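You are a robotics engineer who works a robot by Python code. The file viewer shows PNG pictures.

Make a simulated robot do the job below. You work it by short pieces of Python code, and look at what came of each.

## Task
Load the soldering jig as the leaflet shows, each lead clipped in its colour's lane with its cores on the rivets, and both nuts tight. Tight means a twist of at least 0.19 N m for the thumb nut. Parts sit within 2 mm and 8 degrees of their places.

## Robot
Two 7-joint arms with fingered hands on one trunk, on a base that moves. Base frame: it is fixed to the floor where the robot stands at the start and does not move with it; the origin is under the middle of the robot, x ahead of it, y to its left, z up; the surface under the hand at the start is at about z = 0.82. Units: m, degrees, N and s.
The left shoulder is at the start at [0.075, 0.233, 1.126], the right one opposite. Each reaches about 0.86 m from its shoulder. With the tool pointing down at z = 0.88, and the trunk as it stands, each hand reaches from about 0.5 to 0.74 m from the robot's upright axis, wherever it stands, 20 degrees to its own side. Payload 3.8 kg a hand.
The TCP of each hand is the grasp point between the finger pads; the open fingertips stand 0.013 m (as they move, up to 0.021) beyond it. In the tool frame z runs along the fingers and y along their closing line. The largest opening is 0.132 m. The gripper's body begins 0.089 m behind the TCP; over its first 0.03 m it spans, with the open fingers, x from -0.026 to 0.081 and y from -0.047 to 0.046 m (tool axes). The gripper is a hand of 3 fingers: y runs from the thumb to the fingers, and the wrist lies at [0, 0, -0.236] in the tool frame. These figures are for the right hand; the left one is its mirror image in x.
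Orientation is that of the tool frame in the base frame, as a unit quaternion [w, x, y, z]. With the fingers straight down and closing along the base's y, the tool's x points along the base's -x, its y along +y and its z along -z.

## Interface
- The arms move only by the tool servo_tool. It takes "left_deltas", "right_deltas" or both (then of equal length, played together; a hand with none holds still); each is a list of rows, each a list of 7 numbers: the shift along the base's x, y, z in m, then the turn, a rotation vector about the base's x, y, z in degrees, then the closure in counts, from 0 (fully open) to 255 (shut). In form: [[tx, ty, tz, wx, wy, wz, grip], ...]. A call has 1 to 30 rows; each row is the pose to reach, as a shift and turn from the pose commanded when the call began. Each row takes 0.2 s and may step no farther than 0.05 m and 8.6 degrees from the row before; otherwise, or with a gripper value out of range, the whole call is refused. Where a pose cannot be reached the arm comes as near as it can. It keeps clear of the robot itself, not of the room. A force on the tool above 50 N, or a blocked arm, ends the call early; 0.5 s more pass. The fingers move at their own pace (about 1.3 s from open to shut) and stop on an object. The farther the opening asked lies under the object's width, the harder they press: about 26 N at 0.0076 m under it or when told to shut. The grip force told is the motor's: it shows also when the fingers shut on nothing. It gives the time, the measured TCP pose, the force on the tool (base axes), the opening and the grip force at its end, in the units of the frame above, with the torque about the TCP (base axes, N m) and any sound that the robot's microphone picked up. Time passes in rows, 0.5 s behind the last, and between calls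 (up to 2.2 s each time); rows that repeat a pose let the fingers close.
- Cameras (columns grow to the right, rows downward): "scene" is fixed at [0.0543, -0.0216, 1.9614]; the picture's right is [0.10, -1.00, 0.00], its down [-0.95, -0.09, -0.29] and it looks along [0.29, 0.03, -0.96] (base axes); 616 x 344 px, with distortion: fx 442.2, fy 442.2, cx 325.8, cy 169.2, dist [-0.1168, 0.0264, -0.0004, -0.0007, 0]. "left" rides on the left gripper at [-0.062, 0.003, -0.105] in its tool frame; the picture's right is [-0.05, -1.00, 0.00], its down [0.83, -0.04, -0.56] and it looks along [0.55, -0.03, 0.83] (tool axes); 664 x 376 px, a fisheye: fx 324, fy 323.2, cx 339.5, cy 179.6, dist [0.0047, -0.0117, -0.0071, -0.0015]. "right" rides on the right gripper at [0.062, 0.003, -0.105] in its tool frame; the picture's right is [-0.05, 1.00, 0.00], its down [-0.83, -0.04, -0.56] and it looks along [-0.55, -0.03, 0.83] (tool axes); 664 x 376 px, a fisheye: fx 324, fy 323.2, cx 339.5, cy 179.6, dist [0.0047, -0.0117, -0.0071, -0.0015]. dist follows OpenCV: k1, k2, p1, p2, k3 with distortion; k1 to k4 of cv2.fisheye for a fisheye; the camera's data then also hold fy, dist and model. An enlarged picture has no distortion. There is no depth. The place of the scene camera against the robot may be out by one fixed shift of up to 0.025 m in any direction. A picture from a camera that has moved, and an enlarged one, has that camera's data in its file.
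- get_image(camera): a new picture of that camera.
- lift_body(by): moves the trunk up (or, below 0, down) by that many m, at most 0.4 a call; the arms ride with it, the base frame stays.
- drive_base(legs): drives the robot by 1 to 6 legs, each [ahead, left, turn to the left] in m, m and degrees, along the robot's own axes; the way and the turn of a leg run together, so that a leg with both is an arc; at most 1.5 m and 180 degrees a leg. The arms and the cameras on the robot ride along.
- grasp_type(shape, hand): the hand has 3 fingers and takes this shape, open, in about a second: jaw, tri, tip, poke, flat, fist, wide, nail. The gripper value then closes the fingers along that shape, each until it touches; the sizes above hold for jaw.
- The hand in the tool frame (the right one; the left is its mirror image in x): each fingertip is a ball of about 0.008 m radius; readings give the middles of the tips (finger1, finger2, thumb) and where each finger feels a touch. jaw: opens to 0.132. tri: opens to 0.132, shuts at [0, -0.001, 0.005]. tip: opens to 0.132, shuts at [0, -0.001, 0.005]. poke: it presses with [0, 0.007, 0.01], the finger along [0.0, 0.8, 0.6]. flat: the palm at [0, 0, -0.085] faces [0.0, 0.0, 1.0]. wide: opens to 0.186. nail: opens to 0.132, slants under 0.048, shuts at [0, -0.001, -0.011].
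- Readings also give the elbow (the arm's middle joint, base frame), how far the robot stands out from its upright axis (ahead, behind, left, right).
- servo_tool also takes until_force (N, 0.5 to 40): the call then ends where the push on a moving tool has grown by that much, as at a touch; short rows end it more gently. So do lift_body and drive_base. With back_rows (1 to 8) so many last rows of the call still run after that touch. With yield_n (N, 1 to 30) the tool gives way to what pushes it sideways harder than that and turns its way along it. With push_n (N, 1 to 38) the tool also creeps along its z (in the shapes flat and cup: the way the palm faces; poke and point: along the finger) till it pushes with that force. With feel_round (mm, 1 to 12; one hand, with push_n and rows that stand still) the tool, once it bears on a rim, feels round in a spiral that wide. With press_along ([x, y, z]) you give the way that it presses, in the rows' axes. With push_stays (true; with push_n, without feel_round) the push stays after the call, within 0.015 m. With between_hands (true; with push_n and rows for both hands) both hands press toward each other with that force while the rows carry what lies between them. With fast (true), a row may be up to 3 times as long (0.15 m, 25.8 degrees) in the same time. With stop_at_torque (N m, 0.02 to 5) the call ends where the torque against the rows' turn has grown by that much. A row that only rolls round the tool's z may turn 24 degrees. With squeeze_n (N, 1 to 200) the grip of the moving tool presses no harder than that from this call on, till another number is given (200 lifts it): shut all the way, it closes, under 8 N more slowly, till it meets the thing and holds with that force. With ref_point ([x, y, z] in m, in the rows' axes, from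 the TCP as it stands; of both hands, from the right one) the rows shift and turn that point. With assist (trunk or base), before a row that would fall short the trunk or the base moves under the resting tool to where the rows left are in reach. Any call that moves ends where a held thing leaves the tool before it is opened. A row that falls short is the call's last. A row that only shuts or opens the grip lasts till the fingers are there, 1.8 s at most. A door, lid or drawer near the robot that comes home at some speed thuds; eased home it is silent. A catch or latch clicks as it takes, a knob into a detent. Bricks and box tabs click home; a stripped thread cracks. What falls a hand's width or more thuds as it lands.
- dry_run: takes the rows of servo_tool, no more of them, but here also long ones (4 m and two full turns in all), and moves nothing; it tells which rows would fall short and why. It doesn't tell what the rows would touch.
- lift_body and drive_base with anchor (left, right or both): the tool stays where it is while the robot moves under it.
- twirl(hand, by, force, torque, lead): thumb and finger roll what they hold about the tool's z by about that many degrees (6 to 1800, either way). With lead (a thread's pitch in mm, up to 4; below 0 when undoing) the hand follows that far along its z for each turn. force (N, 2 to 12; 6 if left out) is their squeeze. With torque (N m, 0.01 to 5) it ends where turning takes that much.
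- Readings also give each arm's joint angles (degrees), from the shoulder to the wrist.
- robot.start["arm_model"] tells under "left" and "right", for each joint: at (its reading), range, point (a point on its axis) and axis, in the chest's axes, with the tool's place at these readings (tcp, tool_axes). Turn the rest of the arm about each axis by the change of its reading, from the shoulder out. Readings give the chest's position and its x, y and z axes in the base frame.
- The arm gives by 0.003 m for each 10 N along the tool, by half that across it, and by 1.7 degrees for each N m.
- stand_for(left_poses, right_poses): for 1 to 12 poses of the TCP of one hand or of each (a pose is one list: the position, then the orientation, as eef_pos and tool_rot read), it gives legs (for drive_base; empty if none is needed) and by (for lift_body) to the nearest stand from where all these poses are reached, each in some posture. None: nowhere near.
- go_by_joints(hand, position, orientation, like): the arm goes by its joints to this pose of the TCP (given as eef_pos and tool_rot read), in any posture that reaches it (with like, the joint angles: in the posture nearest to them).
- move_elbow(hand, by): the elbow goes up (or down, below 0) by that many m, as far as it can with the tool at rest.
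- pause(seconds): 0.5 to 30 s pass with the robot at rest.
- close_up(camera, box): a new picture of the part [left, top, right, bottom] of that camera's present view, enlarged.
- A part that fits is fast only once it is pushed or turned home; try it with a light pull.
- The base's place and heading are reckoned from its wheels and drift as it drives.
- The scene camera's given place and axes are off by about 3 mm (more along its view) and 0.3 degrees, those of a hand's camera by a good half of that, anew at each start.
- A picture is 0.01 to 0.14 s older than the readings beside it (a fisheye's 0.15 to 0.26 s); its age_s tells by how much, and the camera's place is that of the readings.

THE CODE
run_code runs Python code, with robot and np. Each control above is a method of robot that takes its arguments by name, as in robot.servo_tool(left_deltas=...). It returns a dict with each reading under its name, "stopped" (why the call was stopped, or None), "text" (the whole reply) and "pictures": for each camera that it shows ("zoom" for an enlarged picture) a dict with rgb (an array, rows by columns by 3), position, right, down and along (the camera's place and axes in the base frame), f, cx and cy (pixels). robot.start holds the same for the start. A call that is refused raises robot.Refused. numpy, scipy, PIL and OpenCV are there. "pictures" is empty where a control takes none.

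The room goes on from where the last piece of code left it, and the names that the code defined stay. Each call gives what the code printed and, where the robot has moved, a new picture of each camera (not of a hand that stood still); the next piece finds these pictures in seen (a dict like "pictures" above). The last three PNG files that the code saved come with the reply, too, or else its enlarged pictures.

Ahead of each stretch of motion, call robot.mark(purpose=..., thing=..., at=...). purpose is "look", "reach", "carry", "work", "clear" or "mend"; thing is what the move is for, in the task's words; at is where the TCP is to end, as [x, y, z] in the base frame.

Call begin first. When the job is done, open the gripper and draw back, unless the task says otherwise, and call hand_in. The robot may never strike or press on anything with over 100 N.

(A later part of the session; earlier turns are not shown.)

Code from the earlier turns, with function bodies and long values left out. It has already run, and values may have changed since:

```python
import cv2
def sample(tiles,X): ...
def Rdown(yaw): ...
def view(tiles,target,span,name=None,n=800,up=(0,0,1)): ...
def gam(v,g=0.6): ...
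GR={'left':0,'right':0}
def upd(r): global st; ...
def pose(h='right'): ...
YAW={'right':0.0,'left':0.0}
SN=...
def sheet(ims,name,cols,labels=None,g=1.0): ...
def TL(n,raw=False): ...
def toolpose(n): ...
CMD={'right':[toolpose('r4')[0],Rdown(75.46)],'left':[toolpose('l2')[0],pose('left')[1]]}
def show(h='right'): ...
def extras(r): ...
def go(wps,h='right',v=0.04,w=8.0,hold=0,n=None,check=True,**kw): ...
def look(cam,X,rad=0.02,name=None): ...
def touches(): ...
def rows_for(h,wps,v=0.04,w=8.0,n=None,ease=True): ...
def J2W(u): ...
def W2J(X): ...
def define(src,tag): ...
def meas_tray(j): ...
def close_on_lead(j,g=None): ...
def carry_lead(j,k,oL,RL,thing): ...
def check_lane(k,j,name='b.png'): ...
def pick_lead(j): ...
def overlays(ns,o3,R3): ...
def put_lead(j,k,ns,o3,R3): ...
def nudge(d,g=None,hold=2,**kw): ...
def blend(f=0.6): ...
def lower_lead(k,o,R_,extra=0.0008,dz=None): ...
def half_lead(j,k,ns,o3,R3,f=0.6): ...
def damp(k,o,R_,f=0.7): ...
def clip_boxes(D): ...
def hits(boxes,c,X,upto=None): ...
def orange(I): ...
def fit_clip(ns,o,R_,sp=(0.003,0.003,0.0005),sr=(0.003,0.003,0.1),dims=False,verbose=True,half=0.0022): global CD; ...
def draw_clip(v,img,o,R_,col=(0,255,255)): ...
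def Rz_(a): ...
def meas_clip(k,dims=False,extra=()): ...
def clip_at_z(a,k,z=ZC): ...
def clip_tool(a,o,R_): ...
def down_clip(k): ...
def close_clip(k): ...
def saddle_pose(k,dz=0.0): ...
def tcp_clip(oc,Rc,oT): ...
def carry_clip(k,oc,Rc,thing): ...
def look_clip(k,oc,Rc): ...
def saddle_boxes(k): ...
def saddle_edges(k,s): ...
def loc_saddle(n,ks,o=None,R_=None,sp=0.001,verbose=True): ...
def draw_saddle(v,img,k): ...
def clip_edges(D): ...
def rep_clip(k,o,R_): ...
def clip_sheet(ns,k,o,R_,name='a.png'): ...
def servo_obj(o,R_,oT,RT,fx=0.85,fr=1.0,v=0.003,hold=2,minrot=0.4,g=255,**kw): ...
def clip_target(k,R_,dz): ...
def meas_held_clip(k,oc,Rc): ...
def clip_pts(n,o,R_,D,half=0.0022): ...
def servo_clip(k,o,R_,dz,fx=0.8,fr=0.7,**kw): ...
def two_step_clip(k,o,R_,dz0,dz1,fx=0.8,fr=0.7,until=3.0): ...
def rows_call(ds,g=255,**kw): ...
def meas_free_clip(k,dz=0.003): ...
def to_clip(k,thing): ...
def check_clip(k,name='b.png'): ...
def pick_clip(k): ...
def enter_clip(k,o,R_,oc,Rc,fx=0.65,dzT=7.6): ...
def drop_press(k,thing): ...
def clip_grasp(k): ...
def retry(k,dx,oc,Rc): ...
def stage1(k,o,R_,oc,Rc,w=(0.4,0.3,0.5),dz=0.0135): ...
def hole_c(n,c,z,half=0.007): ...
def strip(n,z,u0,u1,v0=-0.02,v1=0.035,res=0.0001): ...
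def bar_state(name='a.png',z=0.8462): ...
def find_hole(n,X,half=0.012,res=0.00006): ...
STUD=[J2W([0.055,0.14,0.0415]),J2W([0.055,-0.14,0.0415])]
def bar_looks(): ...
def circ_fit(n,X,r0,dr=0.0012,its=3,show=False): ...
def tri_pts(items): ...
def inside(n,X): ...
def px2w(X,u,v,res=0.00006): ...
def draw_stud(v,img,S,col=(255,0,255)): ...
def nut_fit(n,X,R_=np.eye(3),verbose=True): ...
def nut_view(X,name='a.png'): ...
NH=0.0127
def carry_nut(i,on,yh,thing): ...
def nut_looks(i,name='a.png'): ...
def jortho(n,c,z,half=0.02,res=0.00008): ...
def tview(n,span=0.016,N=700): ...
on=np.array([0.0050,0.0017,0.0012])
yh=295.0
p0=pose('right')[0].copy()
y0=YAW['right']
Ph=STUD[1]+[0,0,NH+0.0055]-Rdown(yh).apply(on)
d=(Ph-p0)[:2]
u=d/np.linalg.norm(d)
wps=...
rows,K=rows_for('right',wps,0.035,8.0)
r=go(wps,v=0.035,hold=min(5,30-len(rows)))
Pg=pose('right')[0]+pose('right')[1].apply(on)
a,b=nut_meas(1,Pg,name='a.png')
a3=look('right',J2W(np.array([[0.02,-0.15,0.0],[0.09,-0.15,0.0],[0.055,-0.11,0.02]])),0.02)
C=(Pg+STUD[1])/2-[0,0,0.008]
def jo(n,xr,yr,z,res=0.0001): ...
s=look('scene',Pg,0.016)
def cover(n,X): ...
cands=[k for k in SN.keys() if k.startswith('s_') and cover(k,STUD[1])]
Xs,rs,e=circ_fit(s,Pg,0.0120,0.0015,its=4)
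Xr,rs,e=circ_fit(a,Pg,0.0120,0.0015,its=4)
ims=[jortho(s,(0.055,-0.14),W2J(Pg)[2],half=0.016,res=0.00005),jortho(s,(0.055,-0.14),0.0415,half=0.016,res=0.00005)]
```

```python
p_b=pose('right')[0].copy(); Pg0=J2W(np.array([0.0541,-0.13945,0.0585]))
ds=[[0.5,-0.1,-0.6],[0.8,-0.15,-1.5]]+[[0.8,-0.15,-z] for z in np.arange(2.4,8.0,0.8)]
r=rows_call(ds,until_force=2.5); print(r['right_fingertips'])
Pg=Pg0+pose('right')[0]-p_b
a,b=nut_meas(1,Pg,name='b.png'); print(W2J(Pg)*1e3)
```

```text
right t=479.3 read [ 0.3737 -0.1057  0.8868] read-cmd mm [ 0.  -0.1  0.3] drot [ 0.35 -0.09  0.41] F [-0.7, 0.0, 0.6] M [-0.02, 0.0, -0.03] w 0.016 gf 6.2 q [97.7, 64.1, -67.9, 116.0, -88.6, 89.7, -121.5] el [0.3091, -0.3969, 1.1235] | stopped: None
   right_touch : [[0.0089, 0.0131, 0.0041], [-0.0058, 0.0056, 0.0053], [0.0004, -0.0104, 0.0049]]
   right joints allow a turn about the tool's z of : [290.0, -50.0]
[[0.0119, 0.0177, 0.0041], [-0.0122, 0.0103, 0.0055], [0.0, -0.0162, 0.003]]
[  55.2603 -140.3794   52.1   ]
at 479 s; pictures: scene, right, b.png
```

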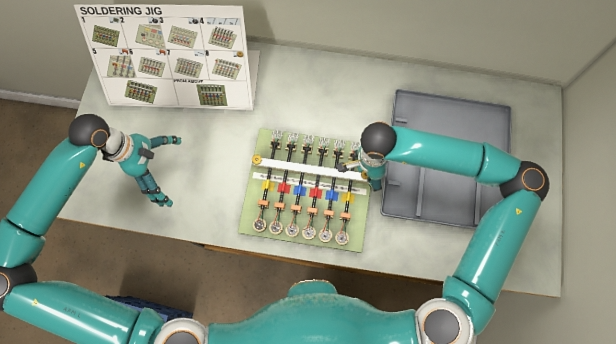

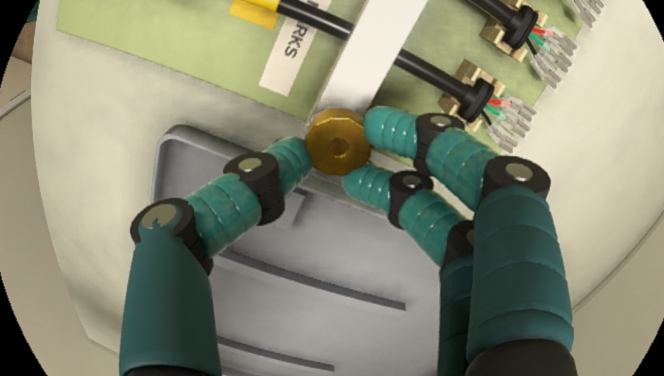

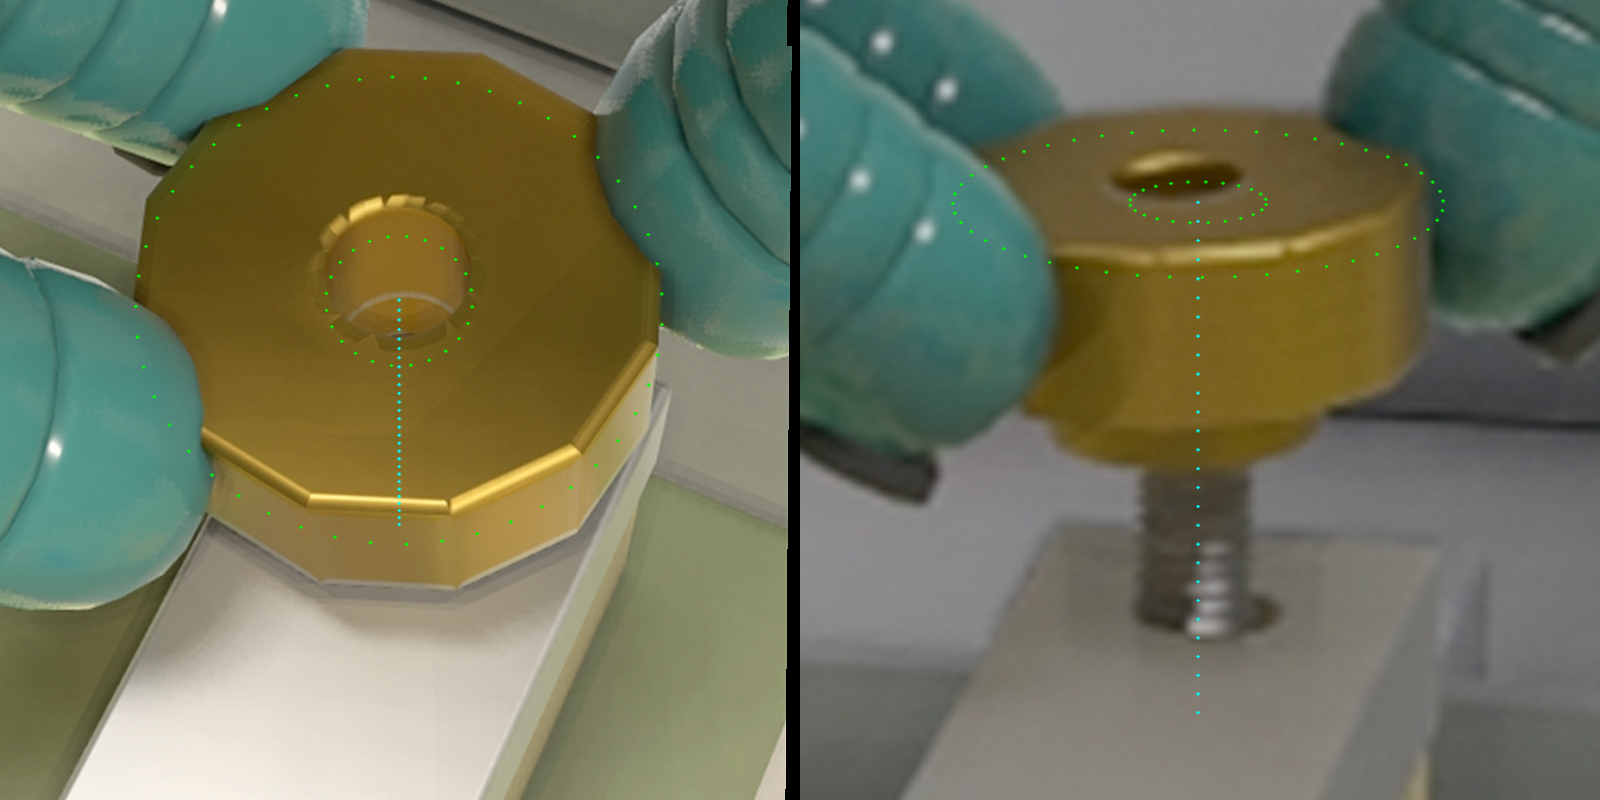

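```python
s2=look('scene',Pg,0.018)
ims=[jortho(s2,(0.055,-0.14),0.0535,half=0.016,res=0.00005),jortho(s2,(0.055,-0.14),0.0415,half=0.016,res=0.00005)]
for i in ims: cv2.drawMarker(i,(320,320),(255,0,255),0,14,1)
def tv2(n,N=640):
    p,Rt=toolpose(n); X=p+Rt@on
    return gam(view(TL(n),X,0.034,n=N)['rgb'],0.75)
ims+=[tv2('r_301'),tv2(a)]
sheet(ims,'a.png',2,g=0.85)
Xs,rs,e=circ_fit(s2,J2W(np.array([0.0555,-0.14,0.0535])),0.0120,0.0015,its=4); print('scene nut',W2J(Xs)*1e3,rs,e)
```

```text
scene nut [  55.3653 -139.8415   53.5   ] 0.011269772343003595 0.1456284491800241
at 479 s; pictures: a.png
```

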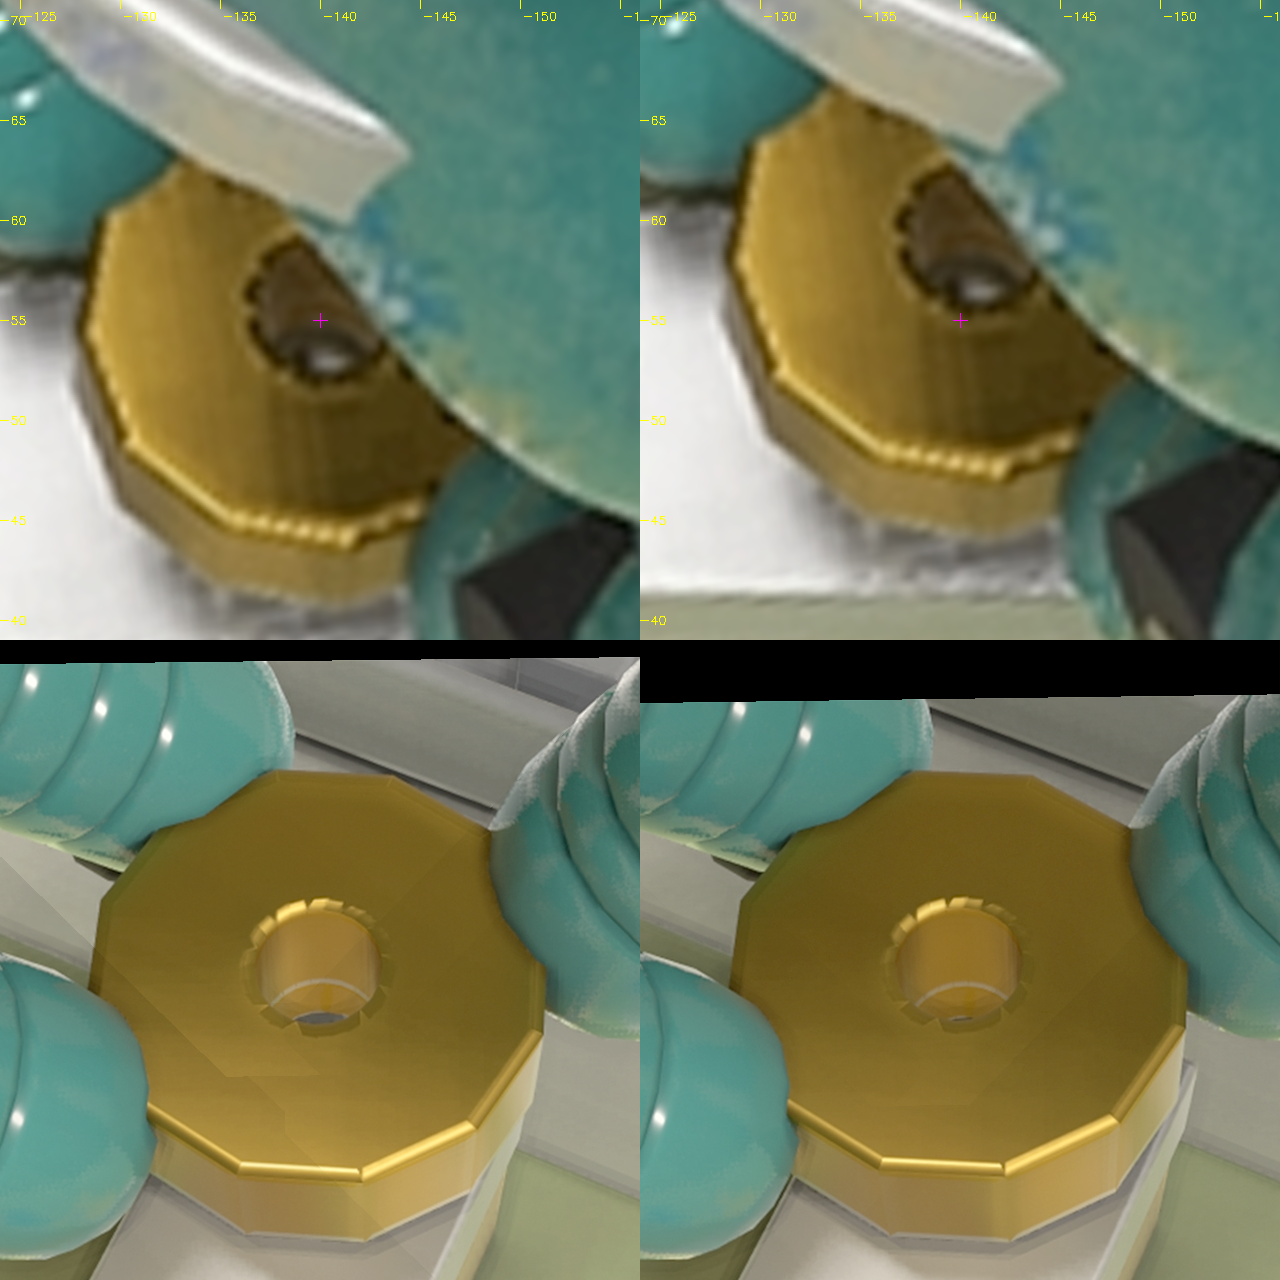

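```python
p_b=pose('right')[0].copy(); Pg0=J2W(np.array([0.0555,-0.1399,0.0536]))
ds=[[-0.3,0,-z] for z in np.arange(0.6,6.7,0.6)]
r=rows_call(ds,until_force=2.5); print(r['right_fingertips'])
Pg=Pg0+pose('right')[0]-p_b
b=lsnap(1); a=lsnap(1,'right'); side(1,['l_302',b,a],n=620,name='b.png'); print(W2J(Pg)*1e3)
```

```text
right t=482.0 read [ 0.3738 -0.1053  0.8829] read-cmd mm [0.4 0.3 3. ] drot [ 0.19 -0.12  0.41] F [-1.0, 0.6, 0.4] M [0.01, -0.02, 0.03] w 0.0156 gf 8.2 q [97.2, 63.9, -68.1, 116.1, -89.2, 89.3, -121.4] el [0.3112, -0.3967, 1.1199] | stopped: stopped in row 11 (right hand): the force on the tool changed by as much as was asked; the commanded pose now lies on the row's line, as far along as the tool got
   right_touch : [[0.0088, 0.0128, 0.0036], [-0.0065, 0.0053, 0.0056], [0.0016, -0.0103, 0.004]]
   right joints allow a turn about the tool's z of : [290.0, -50.0]
   stopped in row 11 (right hand) : the force on the tool changed by as much as was asked; the commanded pose now lies on the row's line, as far along as the tool got
[[0.0119, 0.0177, 0.0041], [-0.0121, 0.0086, 0.0053], [0.0, -0.0162, 0.003]]
[  55.5748 -139.4945   49.7   ]
at 482 s; pictures: scene, right, b.png
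```

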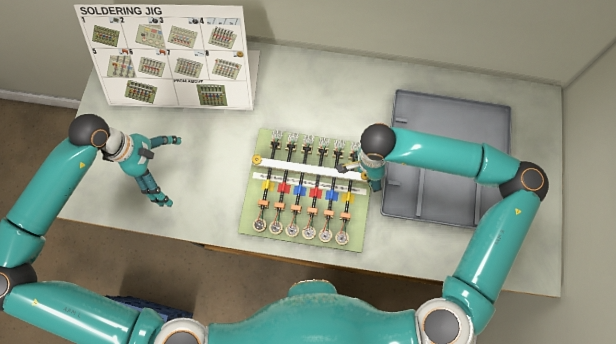

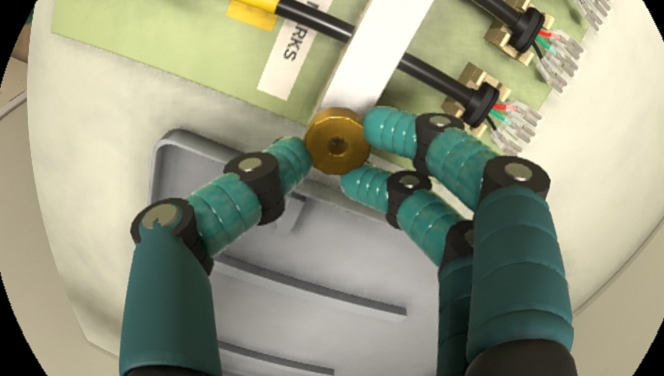

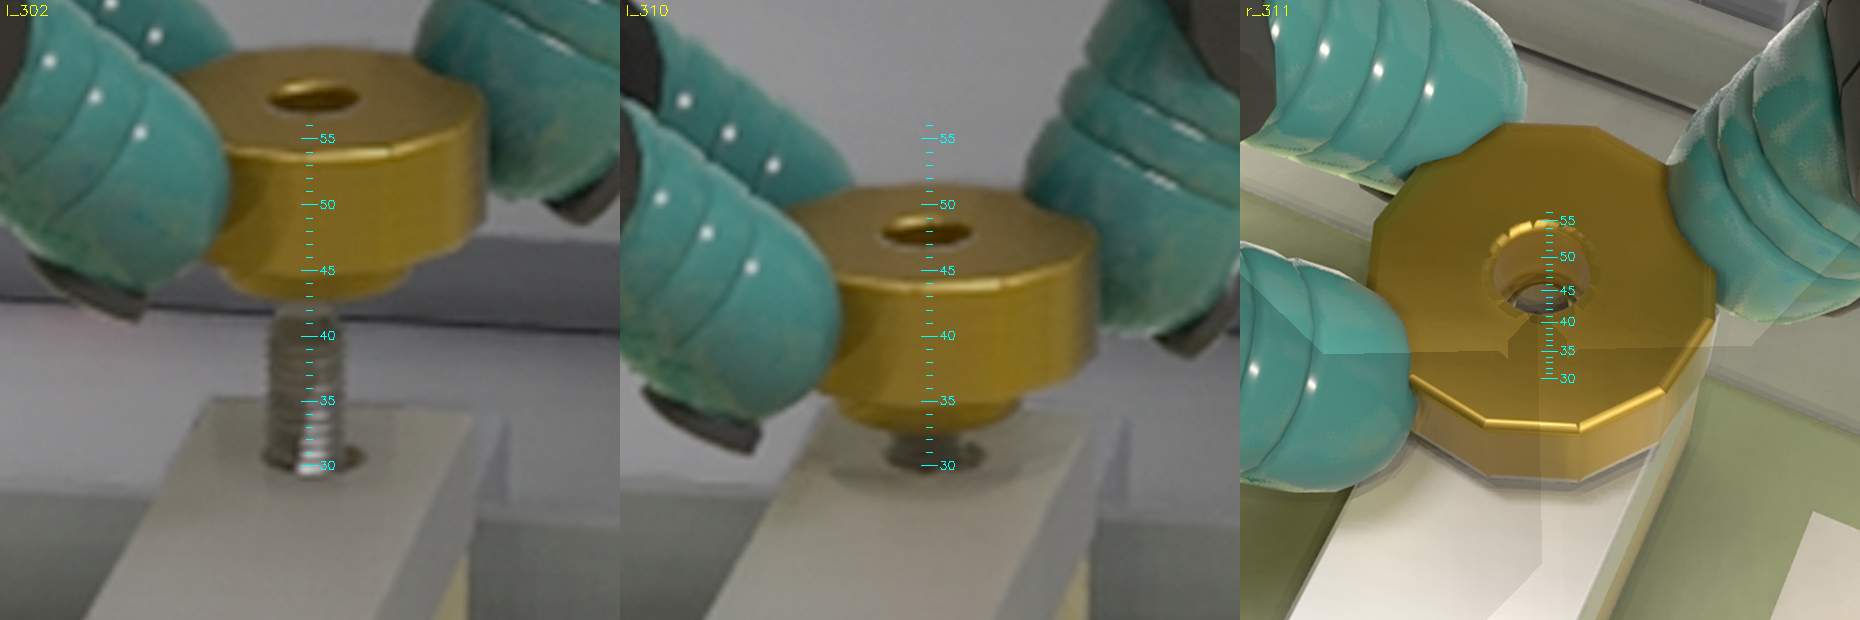

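```python
Xc,im=nut_in_tool(a,1,0.0483)
p,Rt=toolpose(a); e=Rt.T@(Xc-p); print(e)
e=np.array([0.5*(e[0]+0.0057),0.5*(e[1]+0.0013),0]); print(e)
robot.mark(purpose='work',thing='start the right thumb nut on its thread',at=[0.3723,-0.1001,0.8805])
ref=pose('right')[1].apply(e); ref[2]=0
rows=[[0,0,0,0,0,0,255]]+[[0,0,0,0,0,t,255] for t in ease_angles(-280,22)]
l_before=b
try:
    r=upd(robot.servo_tool(right_deltas=rows,ref_point=[float(x) for x in ref],push_n=2.5,stop_at_torque=0.15))
    YAW['right']=295-280 if not r['stopped'] else 155; YAW['right']=yaw_now(); CMD['right']=[pose('right')[0].copy(),Rdown(YAW['right'])]; show(); extras(r); print(YAW['right'],r['right_fingertips'])
    b=lsnap(1); a=lsnap(1,'right'); side(1,[l_before,b,a],n=620,name='a.png'); Xc,im=nut_in_tool(a,1,0.0476)
except robot.Refused as ex: print('REFUSED',ex)
```

```text
r_311 nut centre [ 0.3729 -0.1001  0.8811] r 11.9 e 0.21 in tool [5.4 1.5 0.9] tool [ 0.3739 -0.1056  0.882 ]
[0.0054 0.0015 0.0009]
[0.0056 0.0014 0.    ]
REFUSED row 3 steps farther than a row can; nothing moved
at 482 s; pictures: scene
```

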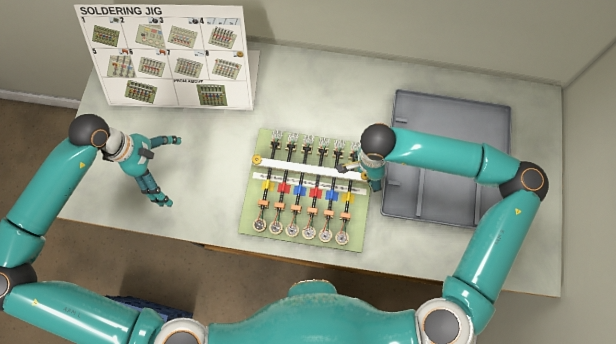

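```python
for stp in (17,14,10.8):
    rows=[[0,0,0,0,0,0,255]]+[[0,0,0,0,0,t,255] for t in ease_angles(-280,stp)]
    try:
        r=upd(robot.servo_tool(right_deltas=rows,ref_point=[float(x) for x in ref],push_n=2.5,stop_at_torque=0.15)); print('step',stp); break
    except robot.Refused as ex: print('REFUSED',stp,ex); r=None
if r:
    YAW['right']=295-280 if not r['stopped'] else 155; YAW['right']=yaw_now(); CMD['right']=[pose('right')[0].copy(),Rdown(YAW['right'])]; show(); extras(r); print(YAW['right'],r['right_fingertips'])
    b=lsnap(1); a=lsnap(1,'right'); side(1,[l_before,b,a],n=620,name='a.png'); Xc,im=nut_in_tool(a,1,0.0476)
```

```text
step 17
right t=486.3 read [ 0.3777 -0.1005  0.8799] read-cmd mm [0. 0. 0.] drot [0.3  0.38 0.  ] F [-0.7, 0.3, 1.5] M [-0.01, 0.0, -0.03] w 0.0151 gf 6.6 q [92.7, 61.0, -61.9, 114.4, -91.7, 93.8, 158.2] el [0.3116, -0.3881, 1.1008] | stopped: None
   right_touch : [[0.0087, 0.013, 0.0039], [-0.006, 0.006, 0.005], [0.0011, -0.0091, 0.0045]]
   right joints allow a turn about the tool's z of : [10.0, -330.0]
14.592118159677971 [[0.0129, 0.019, 0.0044], [-0.0125, 0.0096, 0.0049], [0.0, -0.0162, 0.003]]
r_313 nut centre [ 0.3723 -0.1007  0.8804] r 11.9 e 0.27 in tool [5.7 1.4 0.6] tool [ 0.3781 -0.1006  0.881 ]
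at 486 s; pictures: scene, right, a.png
```

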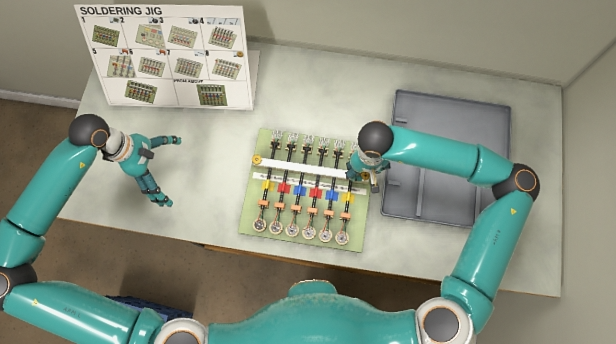

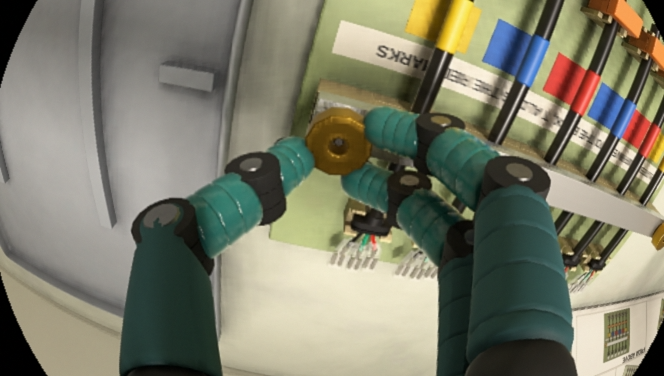

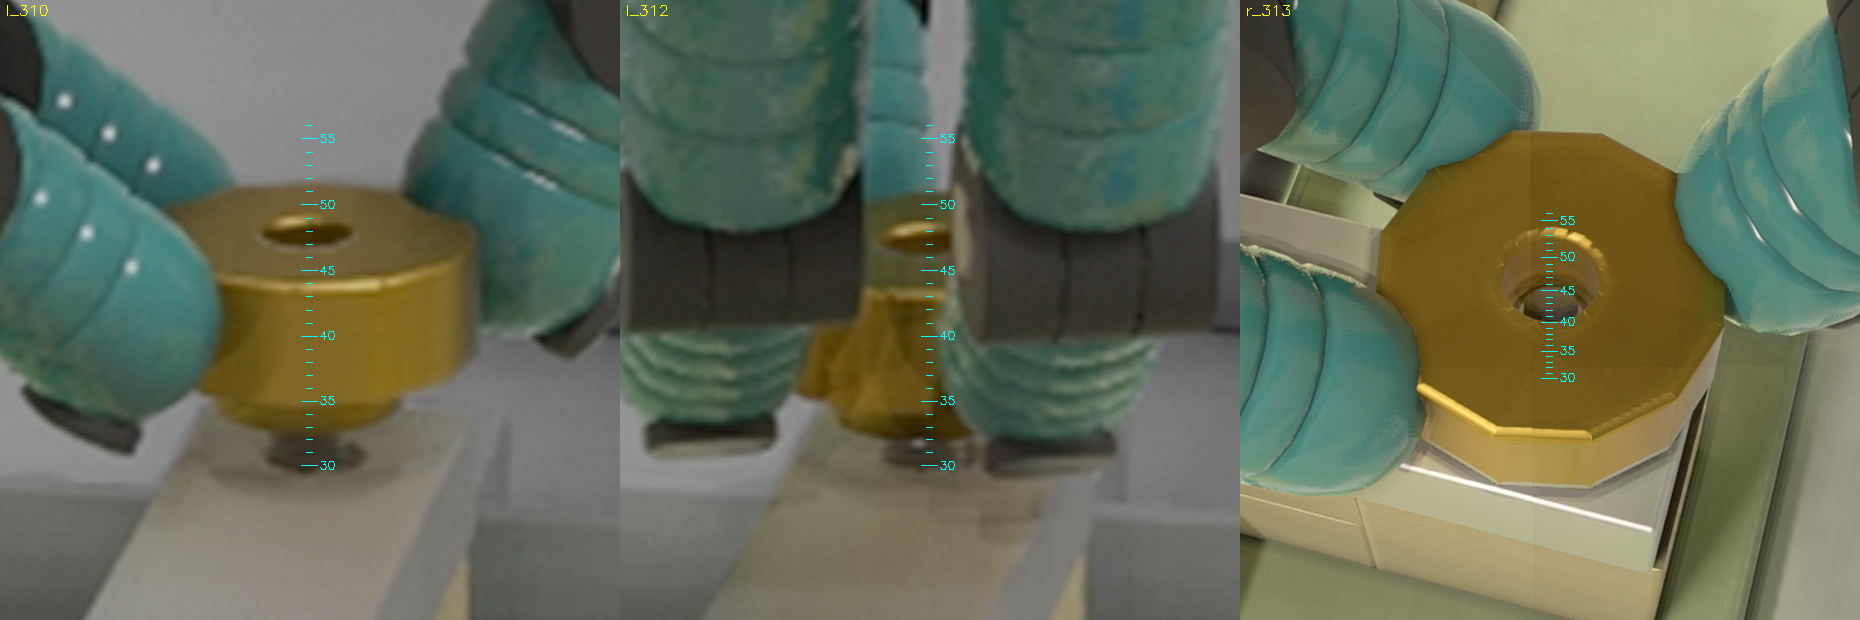

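```python
robot.mark(purpose='work',thing='run the right thumb nut down',at=[0.3723,-0.1001,0.8785])
define('''
def rewind(e0,e1,dyaw,dz,g=195):
    y0=YAW['right']; inc=[5,10,16,20]; rest=dyaw-sum(inc)-11; n=int(np.ceil(rest/23)); inc+=[rest/n]*n+[11]
    ang=np.cumsum(inc); rows=[[0,0,0,0,0,0,g]]; e0=np.r_[e0[:2],0]; e1=np.r_[e1[:2],0]
    for k,t in enumerate(ang):
        f=min(1,(k+1)/4); P=Rdown(y0).apply(e0)-Rdown(y0+t).apply(e0+(e1-e0)*f); P[2]=dz*min(1,(k+1)/8)
        rows.append([*map(float,P),0,0,float(t),g])
    r=upd(robot.servo_tool(right_deltas=rows)); GR['right']=g; YAW['right']=y0+dyaw
    CMD['right']=[pose('right')[0].copy(),Rdown(YAW['right'])]; show(); extras(r); return r
''','rew')
r=rewind(np.array([0.0057,0.0014]),np.array([0.0,0.0022]),318,0.0015)
l_prev=l_before; b=lsnap(1); a=lsnap(1,'right'); Xc,im=nut_in_tool(a,1,0.0476); side(1,[l_prev,b,a],n=620,name='b.png')
```

```text
right t=491.2 read [ 0.372  -0.1024  0.8813] read-cmd mm [0. 0. 0.] drot [-0.11  0.03 -0.22] F [0.2, 0.2, -0.3] M [-0.04, -0.02, -0.01] w 0.0307 gf 0.1 q [94.3, 62.7, -64.0, 116.4, -90.6, 91.8, -159.1] el [0.3091, -0.395, 1.1059] | stopped: None
   right joints allow a turn about the tool's z of : [330.0, -10.0]
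r_315 nut centre [ 0.3725 -0.0999  0.8804] r 12.1 e 0.12 in tool [0.6 2.4 1.5] tool [ 0.3719 -0.1023  0.8819]
at 491 s; pictures: scene, right, b.png
```

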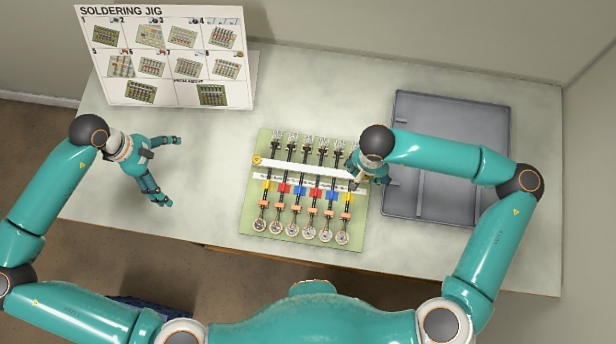

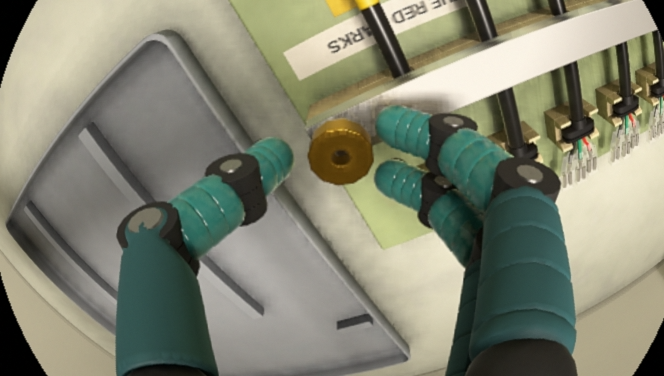

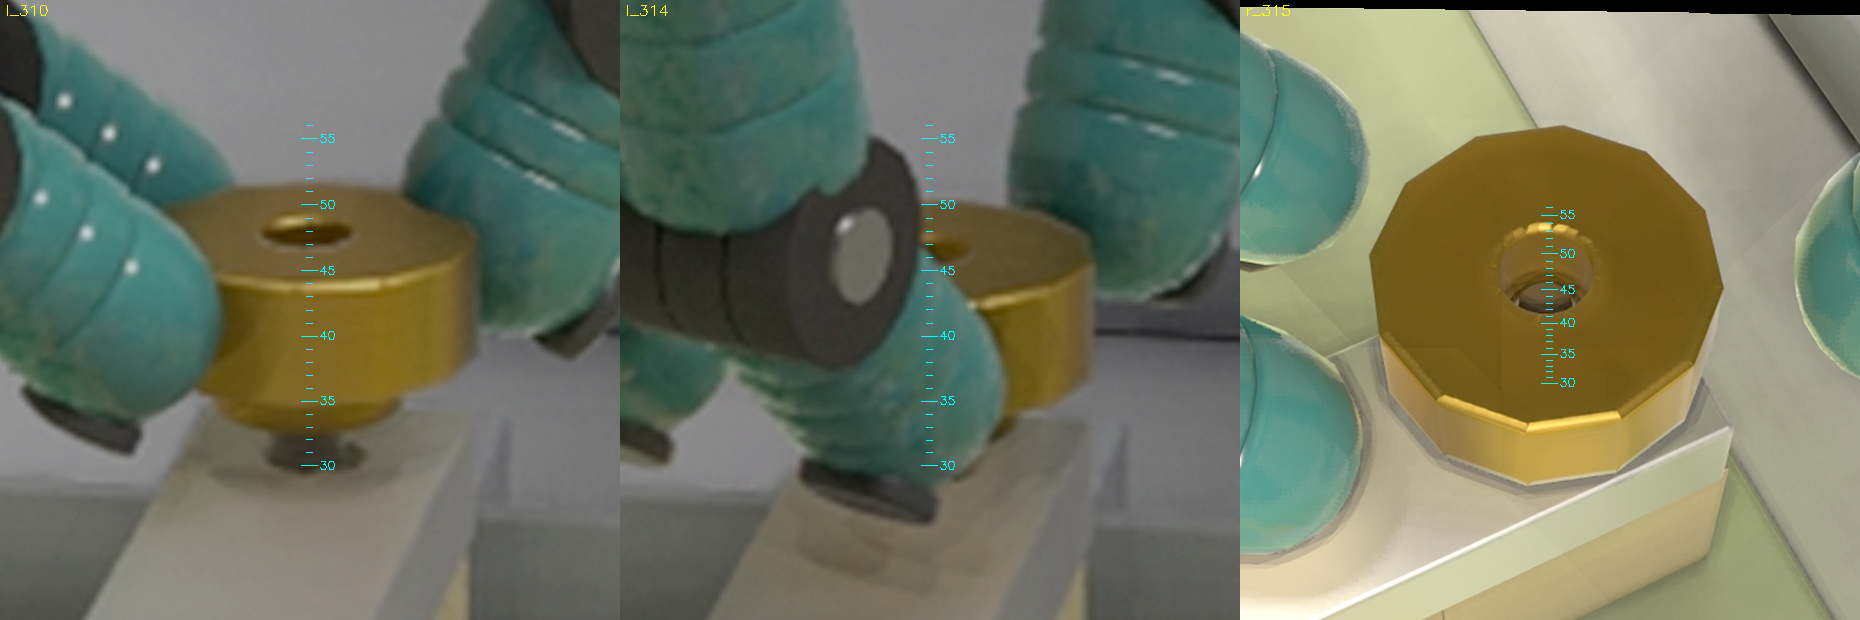

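```python
l_prev=b; zt=0.0476
for k in range(2):
    r=wrist(-320,255,dz=-0.0008,ony=0.0023,first=255,squeeze_n=8,stop_at_torque=0.11)
    if r['stopped']: break
    zt-=0.00089
    r=wrist(320,195,dz=0.0,ony=0.0023,first=195)
    a=lsnap(1,'right'); Xc,im=nut_in_tool(a,1,zt); p,Rt=toolpose(a); e=Rt.T@(Xc-p)
    if np.linalg.norm(e[:2]-[0,0.0023])>0.0018: print('off centre'); break
b=lsnap(1); a=lsnap(1,'right'); side(1,[l_prev,b,a],n=620,name='a.png')
```

```text
right t=495.3 read [ 0.3735 -0.1035  0.8802] read-cmd mm [0. 0. 0.] drot [-0.09 -0.24  0.19] F [1.0, 0.2, -1.1] M [0.0, -0.01, 0.01] w 0.0164 gf 8.1 q [91.9, 61.7, -61.3, 116.1, -92.1, 93.6, 161.2] el [0.3103, -0.3935, 1.0979] | stopped: None
   right_touch : [[0.0071, 0.0118, 0.0045], [-0.0075, 0.0117, 0.0042], [0.0016, -0.0087, 0.0038]]
   right joints allow a turn about the tool's z of : [10.0, -330.0]
   yaw 12.6 axis [ 0.373  -0.1013  0.8802] h 47.4 tips [[0.0116, 0.0175, 0.0052], [-0.0113, 0.0161, 0.0046], [-0.0004, -0.0157, 0.0046]]
right t=499.8 read [ 0.3723 -0.103   0.8811] read-cmd mm [0. 0. 0.] drot [ 0.31 -0.19  0.14] F [-1.0, 0.8, 0.5] M [-0.01, 0.03, 0.0] w 0.03 gf 0.0 q [93.6, 62.2, -63.3, 116.4, -91.2, 92.6, -158.5] el [0.3105, -0.3911, 1.1045] | stopped: None
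   right joints allow a turn about the tool's z of : [330.0, -10.0]
   yaw 332.6 axis [ 0.3734 -0.101   0.8811] h 48.3 tips [[0.0121, 0.0232, 0.0051], [-0.0119, 0.0228, 0.005], [0.0003, -0.0241, 0.0038]]
r_316 nut centre [ 0.3728 -0.1002  0.8795] r 11.9 e 0.15 in tool [1.  2.8 1.3] tool [ 0.3724 -0.1031  0.8808]
right t=503.8 read [ 0.3739 -0.1032  0.8797] read-cmd mm [0. 0. 0.] drot [ 0.25 -0.2   0.19] F [-1.5, 1.0, 0.9] M [0.03, 0.08, 0.03] w 0.016 gf 7.9 q [91.9, 61.6, -61.4, 116.0, -92.2, 93.8, 161.1] el [0.3103, -0.3933, 1.0962] | stopped: None
   right_touch : [[0.0076, 0.0128, 0.0057], [-0.0069, 0.0119, 0.0048], [0.0013, -0.009, 0.0044]]
   right joints allow a turn about the tool's z of : [10.0, -330.0]
   yaw 12.6 axis [ 0.3734 -0.101   0.8797] h 46.9 tips [[0.0129, 0.017, 0.0058], [-0.0117, 0.016, 0.0053], [0.0006, -0.0152, 0.0036]]
right t=508.3 read [ 0.3717 -0.1021  0.88  ] read-cmd mm [0. 0. 0.] drot [-0. -0. -0.] F [0.5, 0.5, 0.3] M [0.01, 0.0, -0.02] w 0.0298 gf 0.0 q [93.6, 62.3, -63.3, 116.4, -91.1, 92.3, -158.7] el [0.3116, -0.3946, 1.1072] | stopped: None
   right joints allow a turn about the tool's z of : [330.0, -10.0]
   yaw 332.6 axis [ 0.3728 -0.1001  0.88  ] h 47.2 tips [[0.0128, 0.0241, 0.0063], [-0.012, 0.0239, 0.0051], [0.0004, -0.0256, 0.0041]]
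r_317 nut centre [ 0.3721 -0.1     0.8786] r 12.1 e 0.12 in tool [0.9 2.1 2.1] tool [ 0.3719 -0.1023  0.8807]
at 508 s; pictures: scene, a.png
```

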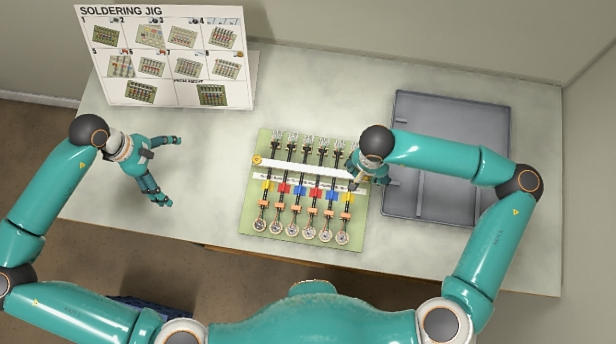

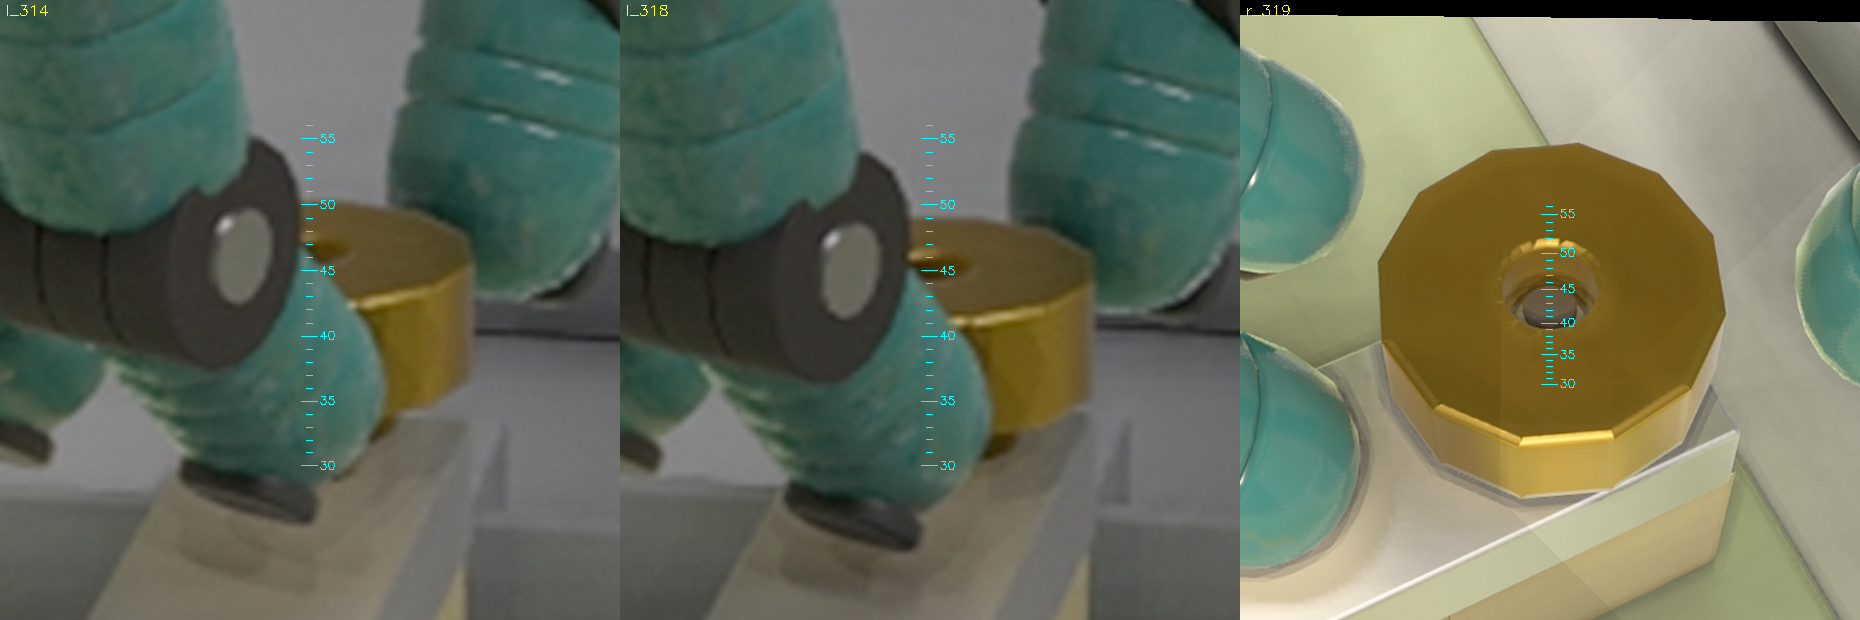

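```python
l_prev=b
r=wrist(-320,255,dz=-0.0008,ony=0.0023,first=255,squeeze_n=8,stop_at_torque=0.11)
if not r['stopped']:
    zt-=0.00089
    r=wrist(320,195,dz=0.0,ony=0.0023,first=195)
    a=lsnap(1,'right'); Xc,im=nut_in_tool(a,1,zt); p,Rt=toolpose(a); e=Rt.T@(Xc-p)
    if np.linalg.norm(e[:2]-[0,0.0023])<0.0018:
        r=wrist(-320,255,dz=-0.0008,ony=0.0023,first=255,squeeze_n=8,stop_at_torque=0.11)
b=lsnap(1); a=lsnap(1,'right'); side(1,[l_prev,b,a],n=620,name='b.png'); Xc,im=nut_in_tool(a,1,0.044)
```

```text
right t=512.4 read [ 0.3728 -0.1022  0.8783] read-cmd mm [0. 0. 0.] drot [ 0.13 -0.1  -0.04] F [-2.7, -0.1, 0.6] M [-0.01, 0.03, 0.06] w 0.0166 gf 7.0 q [92.2, 61.6, -61.5, 116.0, -91.9, 93.8, 161.2] el [0.3112, -0.3936, 1.0981] | stopped: None
   right_touch : [[0.0073, 0.012, 0.0051], [-0.0073, 0.0109, 0.0048], [-0.0022, -0.0099, 0.0046]]
   right joints allow a turn about the tool's z of : [10.0, -330.0]
   yaw 12.6 axis [ 0.3723 -0.1     0.8783] h 45.5 tips [[0.0123, 0.0158, 0.0054], [-0.0119, 0.0164, 0.0057], [-0.0002, -0.0172, 0.0036]]
right t=516.9 read [ 0.3707 -0.1032  0.8789] read-cmd mm [0. 0. 0.] drot [ 0.11 -0.03 -0.11] F [-0.6, -0.3, 0.1] M [-0.03, -0.01, 0.0] w 0.0299 gf 0.2 q [93.3, 62.2, -63.4, 116.3, -91.3, 92.3, -158.9] el [0.3102, -0.3959, 1.1048] | stopped: None
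   right joints allow a turn about the tool's z of : [330.0, -10.0]
   yaw 332.6 axis [ 0.3718 -0.1012  0.8789] h 46.1 tips [[0.0121, 0.0236, 0.0061], [-0.0125, 0.0228, 0.005], [-0.0001, -0.0245, 0.004]]
r_320 nut centre [ 0.3721 -0.1005  0.8777] r 12.0 e 0.19 in tool [0.5 3.  1.9] tool [ 0.3712 -0.1033  0.8796]
right t=521.6 read [ 0.3711 -0.1038  0.8788] read-cmd mm [0. 0. 0.] drot [0.15 0.49 0.  ] F [-2.4, -0.3, 0.5] M [0.02, -0.02, 0.06] w 0.0159 gf 7.7 q [92.0, 61.7, -61.6, 116.2, -91.6, 93.7, 154.7] el [0.3088, -0.3942, 1.0958] | stopped: stopped in row 16 (right hand): the torque grew by the amount asked; the commanded pose is now the measured one
   right_touch : [[0.0075, 0.0099, 0.0045], [-0.0091, 0.0134, 0.0041], [0.0004, -0.0093, 0.0038]]
   right joints allow a turn about the tool's z of : [10.0, -320.0]
   stopped in row 16 (right hand) : the torque grew by the amount asked; the commanded pose is now the measured one
   yaw 19.0 axis [ 0.3704 -0.1016  0.8788] h 46.0 tips [[0.0126, 0.013, 0.0049], [-0.0119, 0.0191, 0.0053], [0.0003, -0.0153, 0.0039]]
r_322 nut centre [ 0.3736 -0.1002  0.8768] r 12.0 e 0.30 in tool [-3.3  2.5  2.7] tool [ 0.3714 -0.1036  0.8795]
at 522 s; pictures: scene, right, b.png
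```

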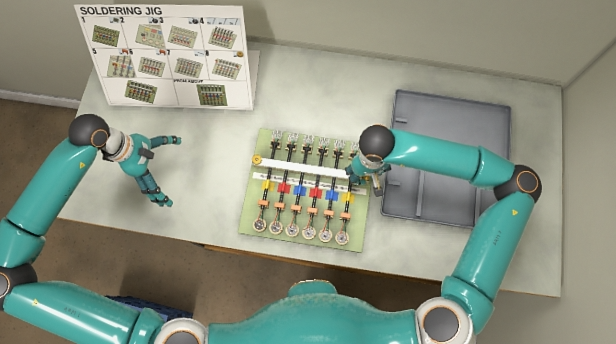

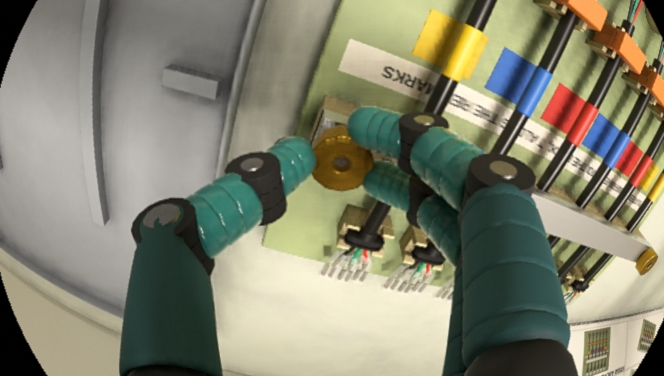

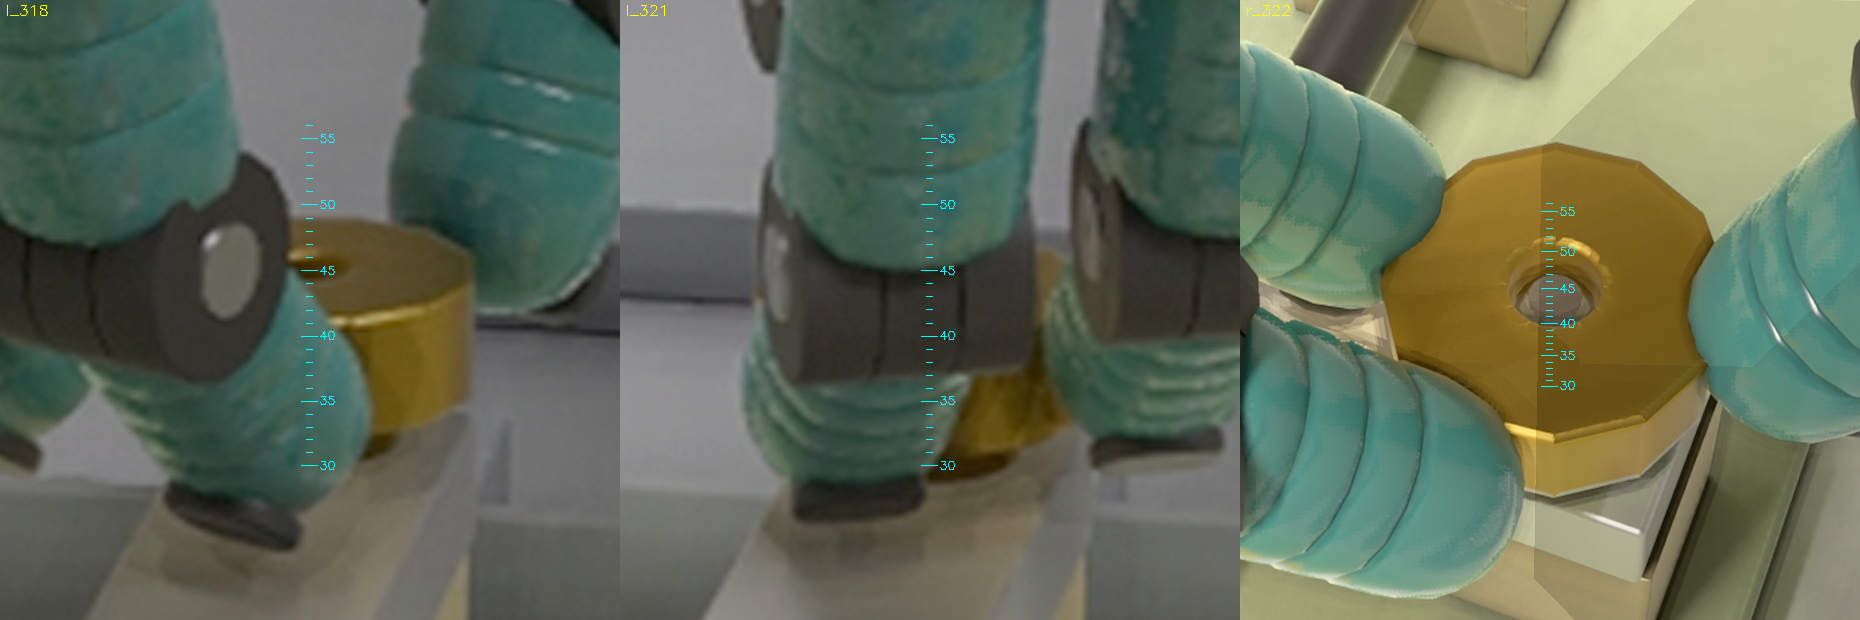

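```python
robot.mark(purpose='work',thing='tighten the right thumb nut',at=[0.3735,-0.0975,0.8778])
r=rewind(np.array([-0.0031,0.0024]),np.array([0.0022,0.0022]),106,-0.0011)
l_prev=b; b=lsnap(1); a=lsnap(1,'right'); Xc,im=nut_in_tool(a,1,0.0437); p,Rt=toolpose(a); e=Rt.T@(Xc-p)
sheet([im,gam(view(TL(b),J2W(np.array([0.055,-0.14,0.038])),0.06,n=620)['rgb'],0.7)],'a.png',2)
```

```text
Traceback (most recent call last):
  File "code240", line 2, in <module>
    r=rewind(np.array([-0.0031,0.0024]),np.array([0.0022,0.0022]),106,-0.0011)
Refused: row 5 steps farther than a row can; nothing moved
at 522 s; pictures: scene
```

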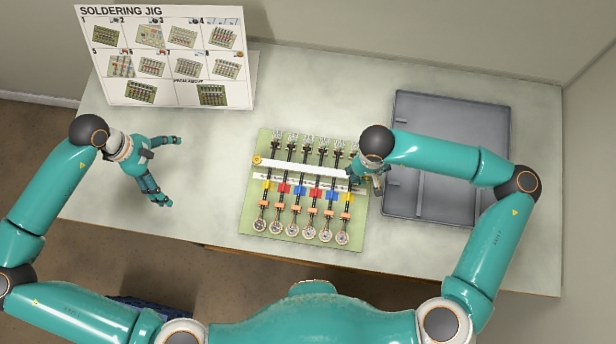

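```python
y0=YAW['right']; e0=np.array([-0.0031,0.0024,0]); e1=np.array([0.0022,0.0022,0]); ang=ease_angles(106,15.5); rows=[[0,0,0,0,0,0,195]]
for k,t in enumerate(ang):
    f=(k+1)/len(ang); P=Rdown(y0).apply(e0)-Rdown(y0+t).apply(e0+(e1-e0)*f); P[2]=-0.0011*f
    rows.append([*map(float,P),0,0,float(t),195])
rows+=[rows[-1]]
print(np.linalg.norm(np.diff(np.array(rows)[:,:3],axis=0),axis=1).round(4))
r=upd(robot.servo_tool(right_deltas=rows)); GR['right']=195; YAW['right']=y0+106; CMD['right']=[pose('right')[0].copy(),Rdown(YAW['right'])]; show(); extras(r)
l_prev=b; b=lsnap(1); a=lsnap(1,'right'); Xc,im=nut_in_tool(a,1,0.0437); p,Rt=toolpose(a); e=Rt.T@(Xc-p)
sheet([im,gam(view(TL(b),J2W(np.array([0.055,-0.14,0.038])),0.06,n=620)['rgb'],0.7)],'a.png',2)
```

```text
[0.001  0.0014 0.0013 0.0013 0.0013 0.0013 0.0013 0.001  0.    ]
right t=524.6 read [ 0.3729 -0.097   0.878 ] read-cmd mm [0. 0. 0.] drot [-0.1   0.31 -0.23] F [-0.1, -1.1, 0.8] M [0.03, 0.02, 0.0] w 0.0309 gf 0.0 q [93.2, 60.7, -63.0, 115.3, -92.1, 93.2, 48.9] el [0.3131, -0.3895, 1.0996] | stopped: None
   right joints allow a turn about the tool's z of : [120.0, -220.0]
r_324 nut centre [ 0.3709 -0.1002  0.8765] r 12.1 e 0.16 in tool [0.9 3.8 1.8] tool [ 0.3735 -0.0973  0.8783]
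at 525 s; pictures: scene, right, a.png
```

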